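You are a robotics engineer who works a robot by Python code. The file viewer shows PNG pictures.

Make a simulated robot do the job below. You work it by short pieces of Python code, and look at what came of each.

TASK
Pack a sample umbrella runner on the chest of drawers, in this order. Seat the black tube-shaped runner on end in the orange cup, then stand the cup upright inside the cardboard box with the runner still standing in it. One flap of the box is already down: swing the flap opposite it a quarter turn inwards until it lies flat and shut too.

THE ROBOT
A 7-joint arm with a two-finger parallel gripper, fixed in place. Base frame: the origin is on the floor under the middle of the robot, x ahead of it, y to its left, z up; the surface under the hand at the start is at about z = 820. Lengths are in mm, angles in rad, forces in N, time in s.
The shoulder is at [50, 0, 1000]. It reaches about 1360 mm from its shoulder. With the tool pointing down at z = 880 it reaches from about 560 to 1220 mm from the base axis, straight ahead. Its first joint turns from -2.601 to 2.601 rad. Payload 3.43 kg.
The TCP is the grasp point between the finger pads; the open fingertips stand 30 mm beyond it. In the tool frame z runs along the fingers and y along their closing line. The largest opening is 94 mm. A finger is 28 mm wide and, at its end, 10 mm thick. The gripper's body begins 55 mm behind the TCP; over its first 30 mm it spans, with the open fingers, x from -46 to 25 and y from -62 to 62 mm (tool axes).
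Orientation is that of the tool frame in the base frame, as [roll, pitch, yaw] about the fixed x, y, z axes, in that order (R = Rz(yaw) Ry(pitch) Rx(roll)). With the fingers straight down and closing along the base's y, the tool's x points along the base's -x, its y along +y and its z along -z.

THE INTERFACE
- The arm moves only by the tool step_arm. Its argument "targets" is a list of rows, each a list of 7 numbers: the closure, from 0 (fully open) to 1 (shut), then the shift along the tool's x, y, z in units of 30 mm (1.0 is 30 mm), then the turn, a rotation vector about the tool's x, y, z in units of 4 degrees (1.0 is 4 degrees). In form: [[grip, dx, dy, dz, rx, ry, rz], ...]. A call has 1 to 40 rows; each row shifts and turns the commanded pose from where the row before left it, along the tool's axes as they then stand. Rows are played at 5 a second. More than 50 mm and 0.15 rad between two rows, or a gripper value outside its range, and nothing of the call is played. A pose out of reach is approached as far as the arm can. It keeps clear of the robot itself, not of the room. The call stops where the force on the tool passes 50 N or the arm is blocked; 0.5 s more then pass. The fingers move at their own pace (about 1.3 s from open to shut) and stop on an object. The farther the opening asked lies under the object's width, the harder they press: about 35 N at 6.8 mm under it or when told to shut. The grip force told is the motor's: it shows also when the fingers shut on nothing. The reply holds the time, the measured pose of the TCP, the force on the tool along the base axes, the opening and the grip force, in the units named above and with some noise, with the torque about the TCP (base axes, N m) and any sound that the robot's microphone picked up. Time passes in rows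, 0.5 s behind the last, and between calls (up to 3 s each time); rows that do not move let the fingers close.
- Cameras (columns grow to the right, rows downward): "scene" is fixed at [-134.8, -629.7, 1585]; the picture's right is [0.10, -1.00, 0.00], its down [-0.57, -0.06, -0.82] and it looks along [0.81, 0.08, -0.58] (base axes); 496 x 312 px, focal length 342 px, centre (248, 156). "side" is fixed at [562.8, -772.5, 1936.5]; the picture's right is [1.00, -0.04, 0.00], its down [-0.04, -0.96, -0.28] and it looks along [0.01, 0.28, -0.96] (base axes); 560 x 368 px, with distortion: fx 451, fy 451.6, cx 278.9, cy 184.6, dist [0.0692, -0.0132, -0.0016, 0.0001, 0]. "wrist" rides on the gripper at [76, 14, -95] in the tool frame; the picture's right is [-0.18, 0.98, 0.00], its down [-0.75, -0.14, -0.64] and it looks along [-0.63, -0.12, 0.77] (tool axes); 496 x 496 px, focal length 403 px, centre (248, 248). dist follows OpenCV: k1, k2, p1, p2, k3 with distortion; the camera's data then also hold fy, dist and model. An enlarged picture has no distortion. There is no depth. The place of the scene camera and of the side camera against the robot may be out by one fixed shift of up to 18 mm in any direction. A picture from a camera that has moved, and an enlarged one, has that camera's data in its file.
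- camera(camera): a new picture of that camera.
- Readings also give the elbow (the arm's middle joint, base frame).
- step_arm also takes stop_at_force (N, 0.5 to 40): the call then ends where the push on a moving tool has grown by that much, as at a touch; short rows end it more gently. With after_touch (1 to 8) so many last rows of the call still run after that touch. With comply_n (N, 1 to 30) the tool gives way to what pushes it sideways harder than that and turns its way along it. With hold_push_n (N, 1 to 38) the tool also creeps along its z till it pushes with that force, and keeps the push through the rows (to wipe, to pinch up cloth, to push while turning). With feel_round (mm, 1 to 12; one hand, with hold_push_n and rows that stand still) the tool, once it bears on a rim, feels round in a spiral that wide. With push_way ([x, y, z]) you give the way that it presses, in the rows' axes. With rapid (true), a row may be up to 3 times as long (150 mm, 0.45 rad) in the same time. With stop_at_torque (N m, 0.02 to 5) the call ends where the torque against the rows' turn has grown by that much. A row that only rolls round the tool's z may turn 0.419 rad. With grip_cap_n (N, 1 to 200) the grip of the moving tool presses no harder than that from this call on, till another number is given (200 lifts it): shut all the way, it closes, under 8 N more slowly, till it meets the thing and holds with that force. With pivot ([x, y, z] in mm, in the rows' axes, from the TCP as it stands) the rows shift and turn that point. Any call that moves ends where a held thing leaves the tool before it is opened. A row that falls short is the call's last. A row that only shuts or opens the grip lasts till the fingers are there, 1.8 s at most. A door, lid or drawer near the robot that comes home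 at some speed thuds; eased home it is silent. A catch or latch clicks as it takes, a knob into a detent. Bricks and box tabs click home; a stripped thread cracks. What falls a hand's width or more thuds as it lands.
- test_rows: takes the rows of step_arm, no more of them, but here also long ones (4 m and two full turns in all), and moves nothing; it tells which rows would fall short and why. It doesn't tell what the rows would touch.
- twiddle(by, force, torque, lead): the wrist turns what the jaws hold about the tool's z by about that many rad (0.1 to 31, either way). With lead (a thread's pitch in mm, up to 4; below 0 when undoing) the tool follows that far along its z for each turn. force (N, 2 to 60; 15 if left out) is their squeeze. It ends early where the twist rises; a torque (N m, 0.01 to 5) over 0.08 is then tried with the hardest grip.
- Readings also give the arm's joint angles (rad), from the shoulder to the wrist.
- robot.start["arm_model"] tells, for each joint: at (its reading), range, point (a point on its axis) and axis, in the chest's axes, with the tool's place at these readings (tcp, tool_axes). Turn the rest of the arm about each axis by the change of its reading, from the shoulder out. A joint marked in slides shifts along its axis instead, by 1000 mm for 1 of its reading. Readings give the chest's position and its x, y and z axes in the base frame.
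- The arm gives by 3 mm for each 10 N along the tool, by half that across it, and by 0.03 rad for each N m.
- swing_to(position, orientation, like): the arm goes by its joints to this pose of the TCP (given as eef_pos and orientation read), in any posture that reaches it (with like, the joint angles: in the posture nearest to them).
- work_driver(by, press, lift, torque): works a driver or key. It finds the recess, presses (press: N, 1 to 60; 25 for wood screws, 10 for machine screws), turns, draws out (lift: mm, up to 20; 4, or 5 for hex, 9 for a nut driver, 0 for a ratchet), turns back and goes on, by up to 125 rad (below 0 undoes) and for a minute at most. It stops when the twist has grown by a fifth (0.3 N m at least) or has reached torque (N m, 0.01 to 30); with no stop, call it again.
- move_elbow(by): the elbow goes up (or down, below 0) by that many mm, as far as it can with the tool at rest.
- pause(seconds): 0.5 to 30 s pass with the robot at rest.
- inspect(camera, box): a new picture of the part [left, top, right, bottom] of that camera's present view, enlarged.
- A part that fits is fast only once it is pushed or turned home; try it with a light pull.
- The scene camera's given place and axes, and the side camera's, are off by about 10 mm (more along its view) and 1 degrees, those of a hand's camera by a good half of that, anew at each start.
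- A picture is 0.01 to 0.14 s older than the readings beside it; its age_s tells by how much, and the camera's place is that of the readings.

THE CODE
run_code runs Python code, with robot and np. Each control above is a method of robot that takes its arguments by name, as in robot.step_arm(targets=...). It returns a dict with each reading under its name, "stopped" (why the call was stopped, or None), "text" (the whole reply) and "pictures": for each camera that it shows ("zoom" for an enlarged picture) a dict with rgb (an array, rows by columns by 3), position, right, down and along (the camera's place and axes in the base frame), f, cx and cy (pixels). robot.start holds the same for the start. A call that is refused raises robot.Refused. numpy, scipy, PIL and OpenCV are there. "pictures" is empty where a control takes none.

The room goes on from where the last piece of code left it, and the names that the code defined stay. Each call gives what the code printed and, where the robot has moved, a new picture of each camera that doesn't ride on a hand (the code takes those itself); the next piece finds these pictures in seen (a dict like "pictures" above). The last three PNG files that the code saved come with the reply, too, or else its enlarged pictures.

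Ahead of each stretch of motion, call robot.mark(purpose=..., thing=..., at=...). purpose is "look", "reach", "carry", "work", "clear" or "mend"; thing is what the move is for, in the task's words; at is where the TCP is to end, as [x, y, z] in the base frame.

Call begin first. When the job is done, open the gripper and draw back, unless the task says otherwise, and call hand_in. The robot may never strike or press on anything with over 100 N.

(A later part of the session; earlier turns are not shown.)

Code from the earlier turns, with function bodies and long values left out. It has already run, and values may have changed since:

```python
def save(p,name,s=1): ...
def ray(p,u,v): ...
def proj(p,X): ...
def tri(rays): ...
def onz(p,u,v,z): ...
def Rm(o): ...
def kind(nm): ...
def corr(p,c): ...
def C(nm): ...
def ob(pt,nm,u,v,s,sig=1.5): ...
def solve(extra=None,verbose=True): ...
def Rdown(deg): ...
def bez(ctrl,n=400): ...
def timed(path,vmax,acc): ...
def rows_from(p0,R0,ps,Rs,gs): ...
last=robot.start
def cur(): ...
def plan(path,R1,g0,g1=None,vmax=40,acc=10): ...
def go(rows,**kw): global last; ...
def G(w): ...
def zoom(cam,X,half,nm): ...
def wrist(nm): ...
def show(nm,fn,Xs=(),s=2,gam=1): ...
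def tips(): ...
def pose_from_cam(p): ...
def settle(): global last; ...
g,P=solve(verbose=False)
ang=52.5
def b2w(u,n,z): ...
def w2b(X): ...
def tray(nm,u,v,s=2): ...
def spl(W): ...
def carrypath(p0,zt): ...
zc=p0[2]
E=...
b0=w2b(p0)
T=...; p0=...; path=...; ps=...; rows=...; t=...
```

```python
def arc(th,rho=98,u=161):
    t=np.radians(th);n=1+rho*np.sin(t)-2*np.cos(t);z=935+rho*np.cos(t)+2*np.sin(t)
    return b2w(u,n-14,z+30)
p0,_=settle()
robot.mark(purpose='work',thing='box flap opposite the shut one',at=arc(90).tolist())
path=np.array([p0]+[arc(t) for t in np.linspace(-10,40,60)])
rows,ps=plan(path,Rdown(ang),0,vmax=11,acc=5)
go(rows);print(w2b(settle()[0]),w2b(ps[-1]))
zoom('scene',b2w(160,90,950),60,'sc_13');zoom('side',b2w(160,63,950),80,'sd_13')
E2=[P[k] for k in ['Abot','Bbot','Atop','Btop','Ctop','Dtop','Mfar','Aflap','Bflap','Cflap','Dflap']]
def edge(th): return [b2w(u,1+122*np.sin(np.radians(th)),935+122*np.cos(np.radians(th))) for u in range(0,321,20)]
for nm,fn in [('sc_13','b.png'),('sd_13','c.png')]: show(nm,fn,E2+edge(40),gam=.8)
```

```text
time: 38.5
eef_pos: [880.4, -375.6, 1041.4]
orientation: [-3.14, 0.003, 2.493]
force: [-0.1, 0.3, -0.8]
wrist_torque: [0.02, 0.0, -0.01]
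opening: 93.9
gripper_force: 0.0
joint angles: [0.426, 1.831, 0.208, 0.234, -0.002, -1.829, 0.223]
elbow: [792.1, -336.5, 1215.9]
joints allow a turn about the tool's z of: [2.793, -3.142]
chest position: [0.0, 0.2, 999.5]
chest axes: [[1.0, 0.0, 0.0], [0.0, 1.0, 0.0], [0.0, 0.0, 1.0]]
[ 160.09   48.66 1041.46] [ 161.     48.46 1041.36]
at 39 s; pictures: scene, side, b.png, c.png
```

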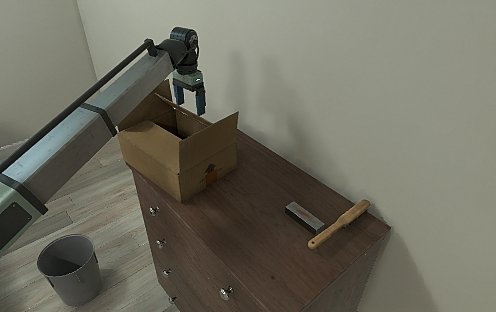

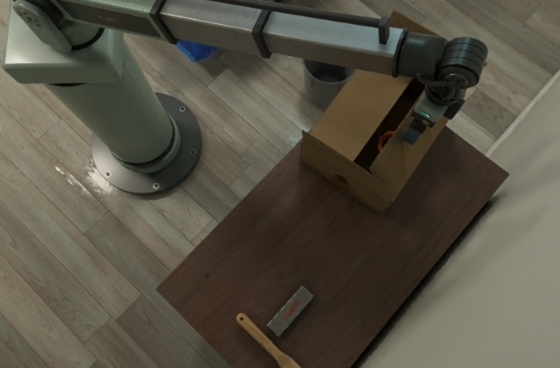

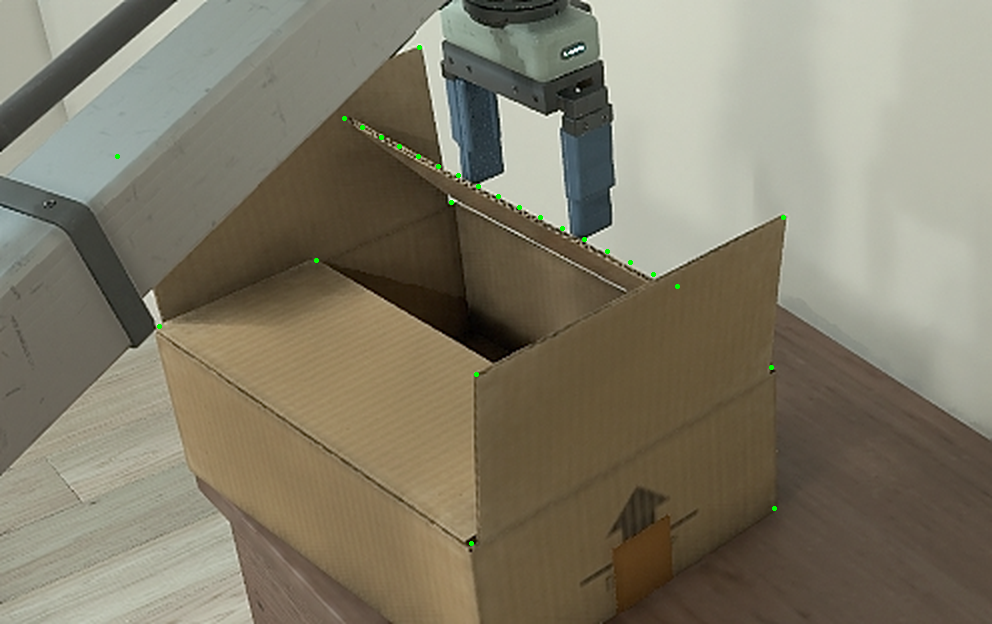

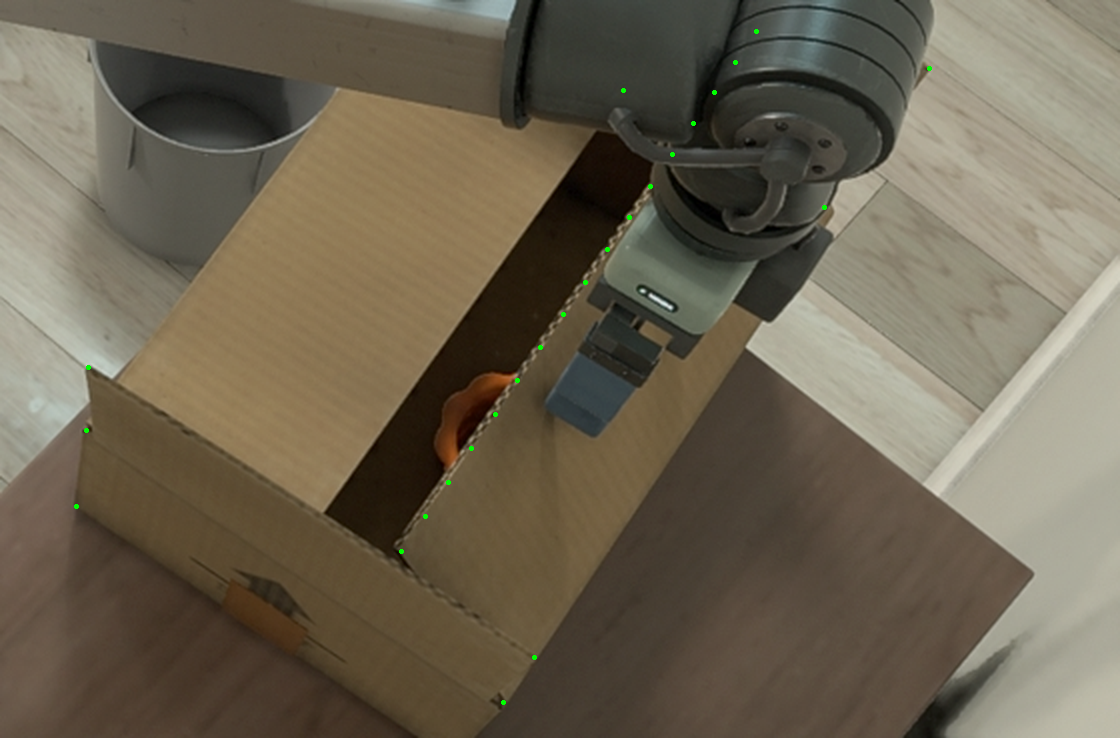

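```python
p0,_=settle()
path=np.array([p0]+[arc(t) for t in np.linspace(43,83,60)])
rows,ps=plan(path,Rdown(ang),0,vmax=11,acc=5)
go(rows);print(w2b(settle()[0]),w2b(ps[-1]))
if last['stopped'] is None and np.linalg.norm(last['force'])<4:
    p0,_=settle()
    rows,ps=plan(bez([p0,arc(90)]),Rdown(ang),0,vmax=2.5,acc=3)
    go(rows+[[0]*7]*2,stop_at_force=3);print(w2b(settle()[0]),w2b(ps[-1]))
wrist('w14');zoom('scene',b2w(160,90,950),60,'sc_14');zoom('side',b2w(160,63,950),80,'sd_14')
show('w14','a.png',gam=.8)
for nm,fn in [('sc_14','b.png'),('sd_14','c.png')]: show(nm,fn,E2,gam=.8)
```

```text
time: 40.8
eef_pos: [852.3, -355.2, 978.6]
orientation: [3.138, -0.001, 2.488]
force: [0.4, -0.1, -0.5]
wrist_torque: [0.0, 0.0, 0.03]
opening: 93.9
gripper_force: 0.1
joint angles: [0.417, 1.772, 0.185, 0.211, 0.003, -1.772, 0.237]
elbow: [764.5, -315.8, 1159.0]
joints allow a turn about the tool's z of: [2.618, -3.142]
chest position: [0.0, 0.2, 999.5]
chest axes: [[1.0, 0.0, 0.0], [0.0, 1.0, 0.0], [0.0, 0.0, 1.0]]
[161.35  83.89 978.5 ] [161.    84.03 978.93]
time: 42.5
eef_pos: [851.8, -356.4, 967.5]
orientation: [3.14, 0.0, 2.488]
force: [0.3, -0.2, 2.2]
mean force: [0.08, 0.28, 1.97]
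wrist_torque: [-0.09, 0.06, -0.03]
opening: 93.9
gripper_force: 0.1
joint angles: [0.419, 1.761, 0.183, 0.209, 0.0, -1.761, 0.237]
elbow: [765.6, -316.4, 1148.9]
joints allow a turn about the tool's z of: [2.618, -3.142]
chest position: [-0.1, 0.2, 999.5]
chest axes: [[1.0, 0.0, 0.0001], [0.0, 1.0, 0.0], [-0.0001, 0.0, 1.0]]
heard: thud
[158.57  84.04 968.44] [161.  85. 967.]
at 43 s; pictures: scene, side, a.png, b.png, c.png
```

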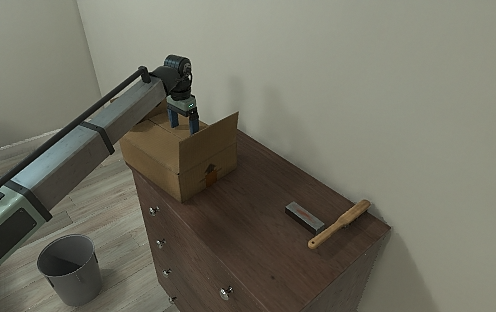

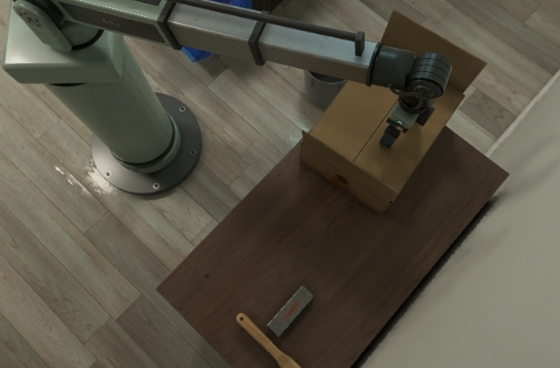

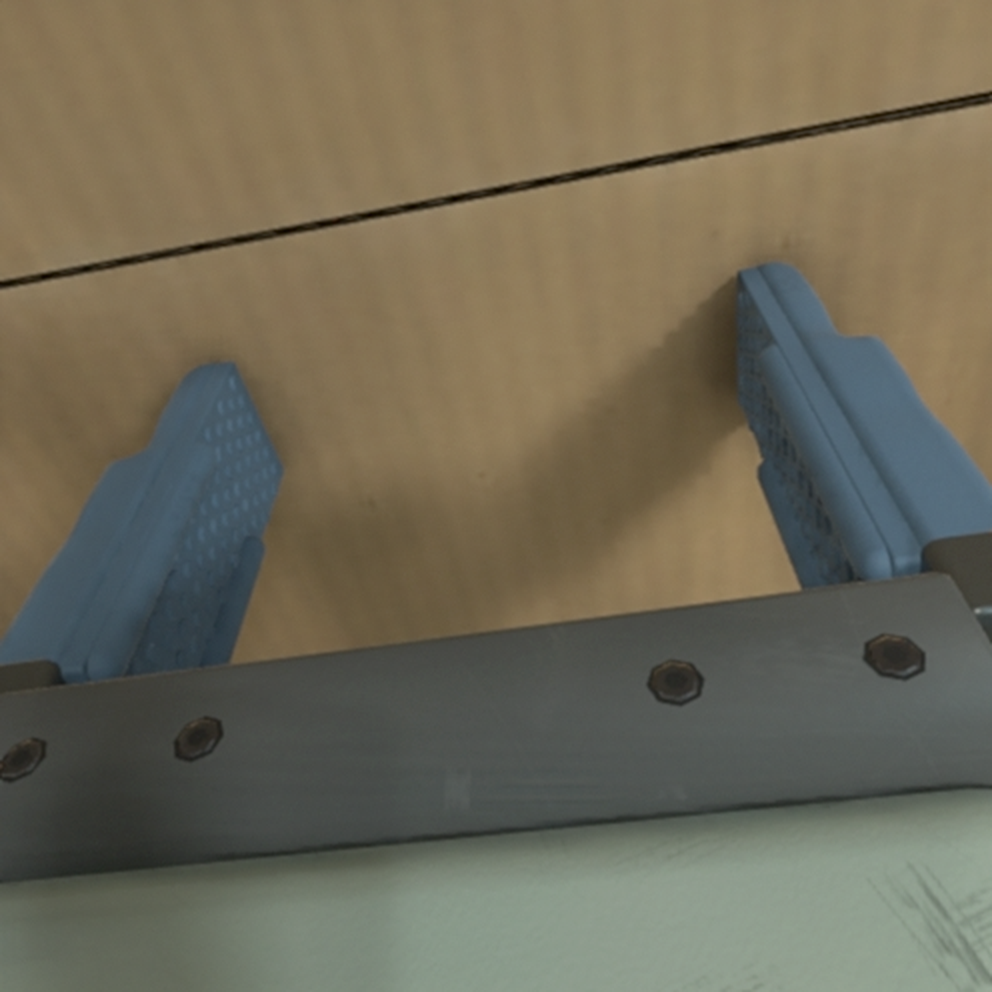

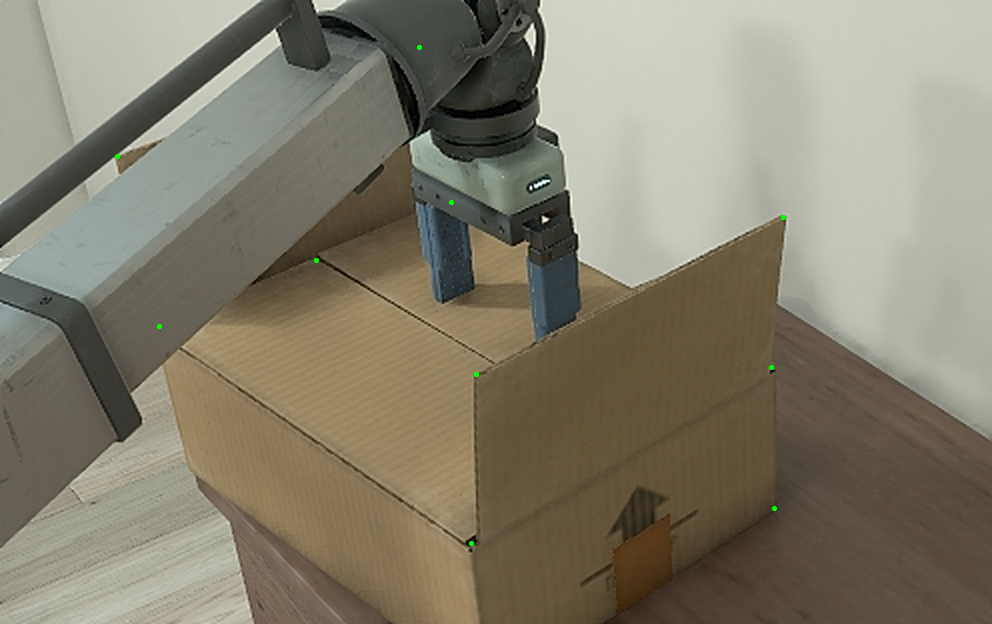

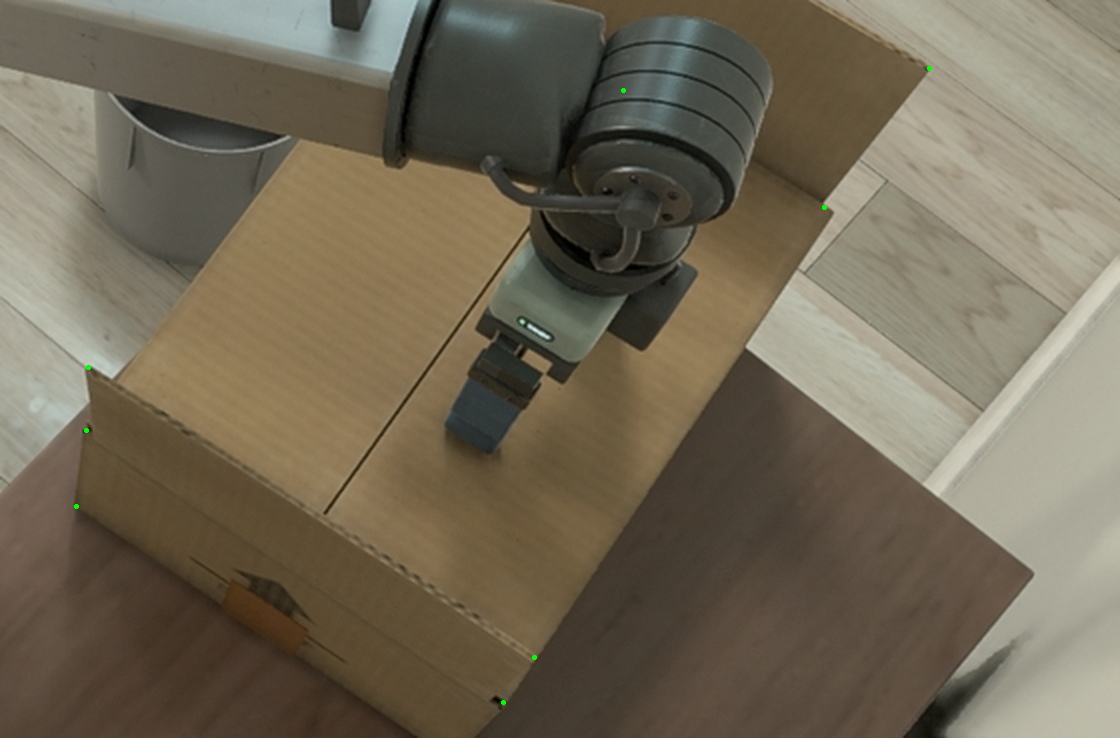

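```python
p0,_=settle();b0=w2b(p0)
T=b2w(b0[0],b0[1],1130)
rows,ps=plan(bez([p0,T]),Rdown(ang),0,vmax=35,acc=9)
t=robot.test_rows(targets=rows)['text'];print(t)
if t.startswith('every'):
    robot.mark(purpose='clear',thing='box flap',at=T.tolist())
    go(rows);print(w2b(settle()[0]))
    robot.pause(seconds=1.5)
wrist('w15');zoom('scene',b2w(160,90,950),60,'sc_15');zoom('side',b2w(160,63,950),80,'sd_15')
show('w15','a.png',gam=.8)
for nm,fn in [('sc_15','b.png'),('sd_15','c.png')]: show(nm,fn,E2,gam=.8)
```

```text
every row is in reach
time: 44.6
eef_pos: [851.6, -355.7, 1128.5]
orientation: [3.138, 0.0, 2.487]
force: [0.2, 0.1, 0.5]
wrist_torque: [0.0, 0.02, 0.0]
opening: 93.9
gripper_force: 0.0
joint angles: [0.417, 1.93, 0.206, 0.23, 0.003, -1.93, 0.237]
elbow: [766.1, -318.5, 1292.2]
joints allow a turn about the tool's z of: [2.618, -3.142]
chest position: [0.0, 0.2, 999.5]
chest axes: [[1.0, 0.0, 0.0], [0.0, 1.0, 0.0], [0.0, 0.0, 1.0]]
[ 160.49   84.51 1128.76]
at 46 s; pictures: scene, side, a.png, b.png, c.png
```

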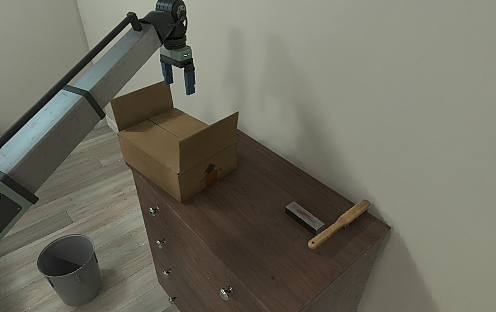

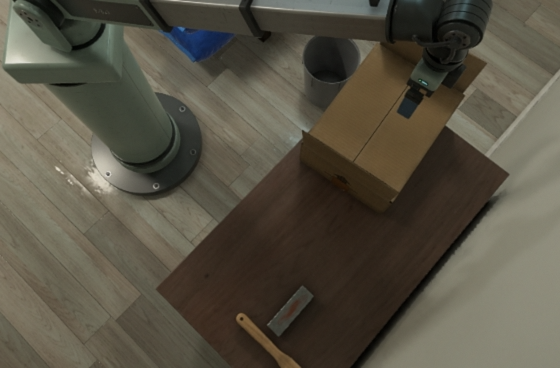

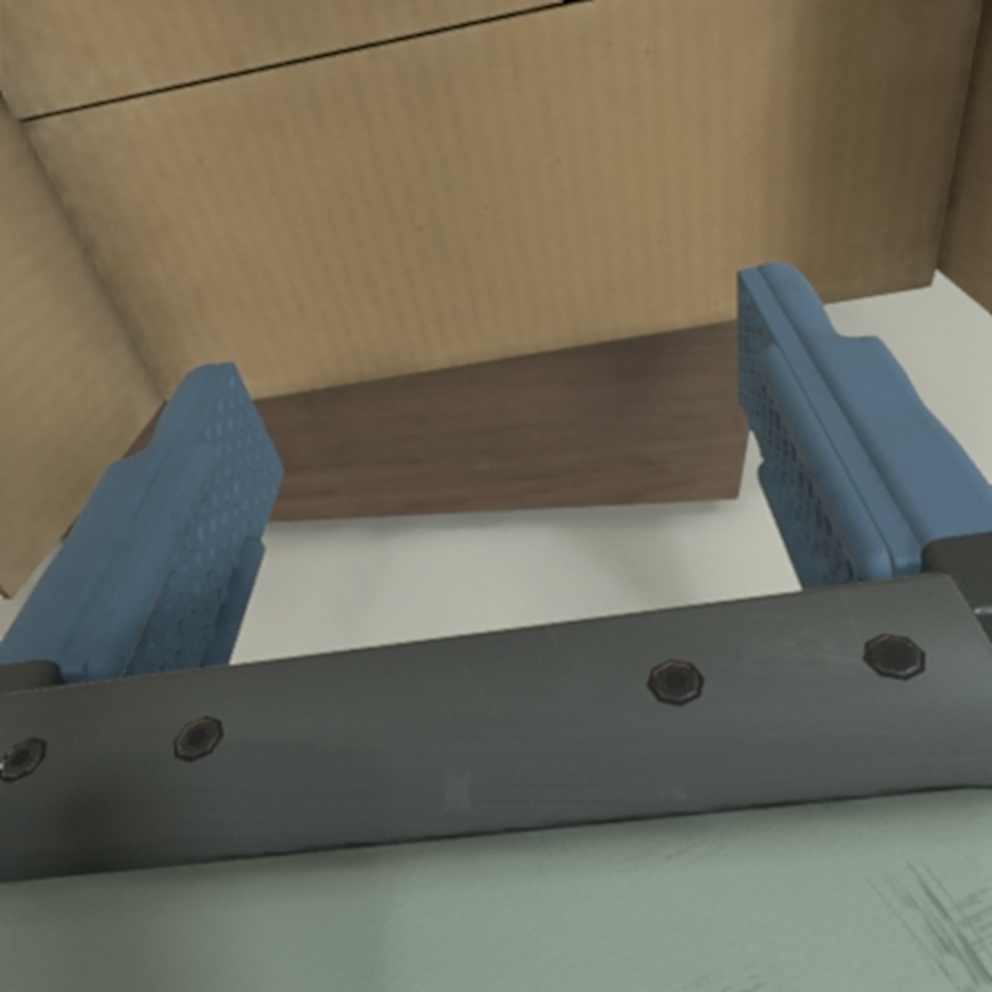

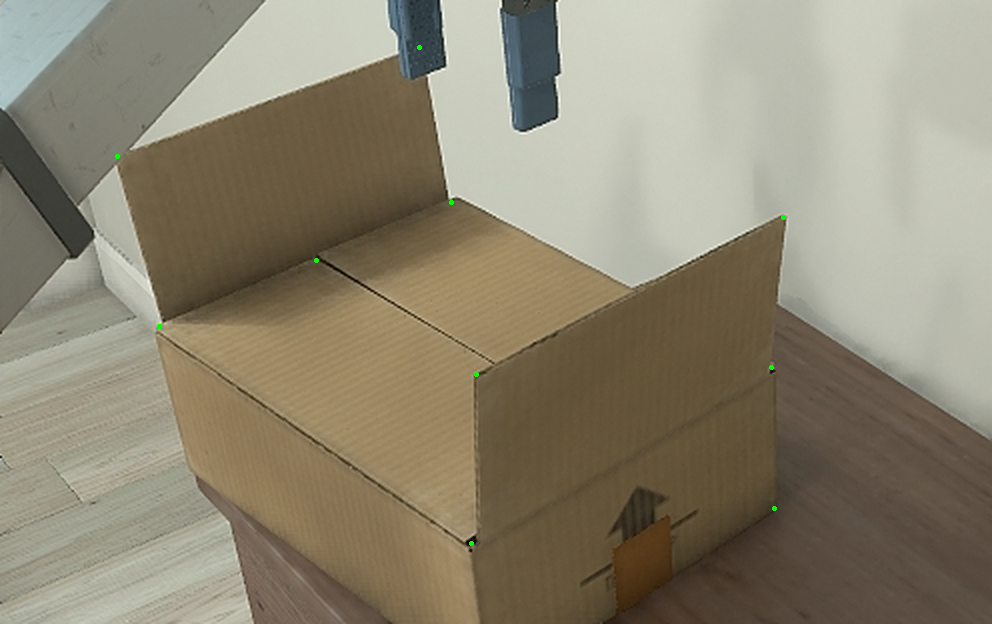

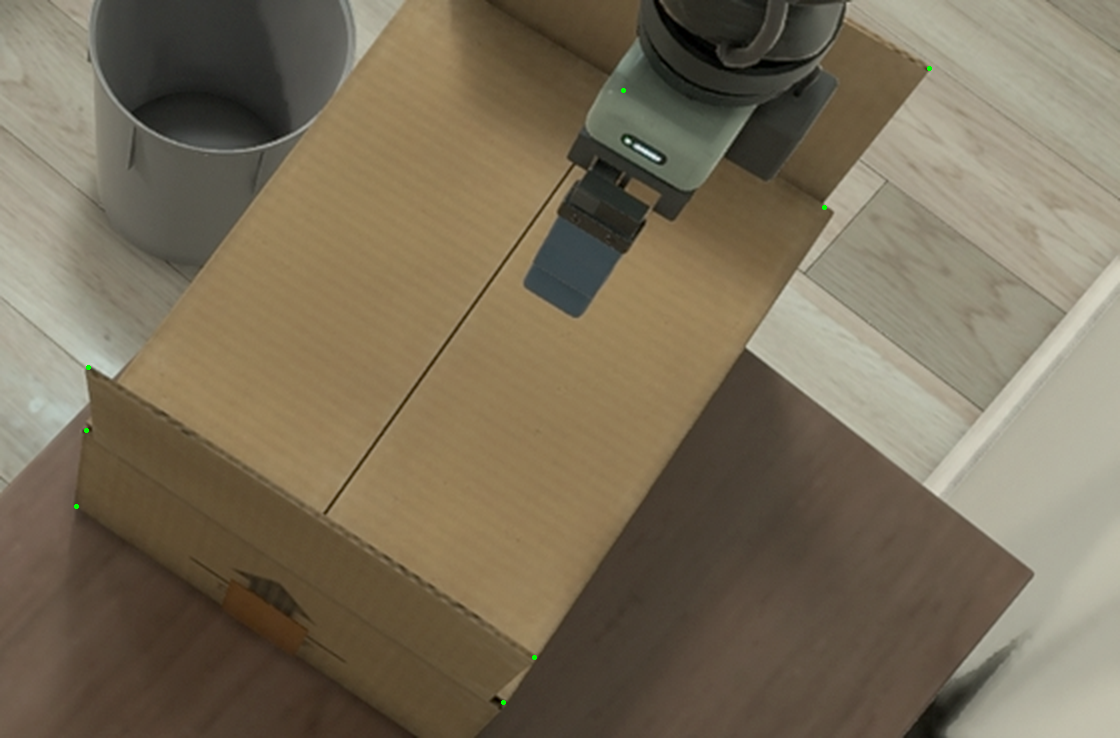

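Request:
hand_in()

```text
Handed in.
```

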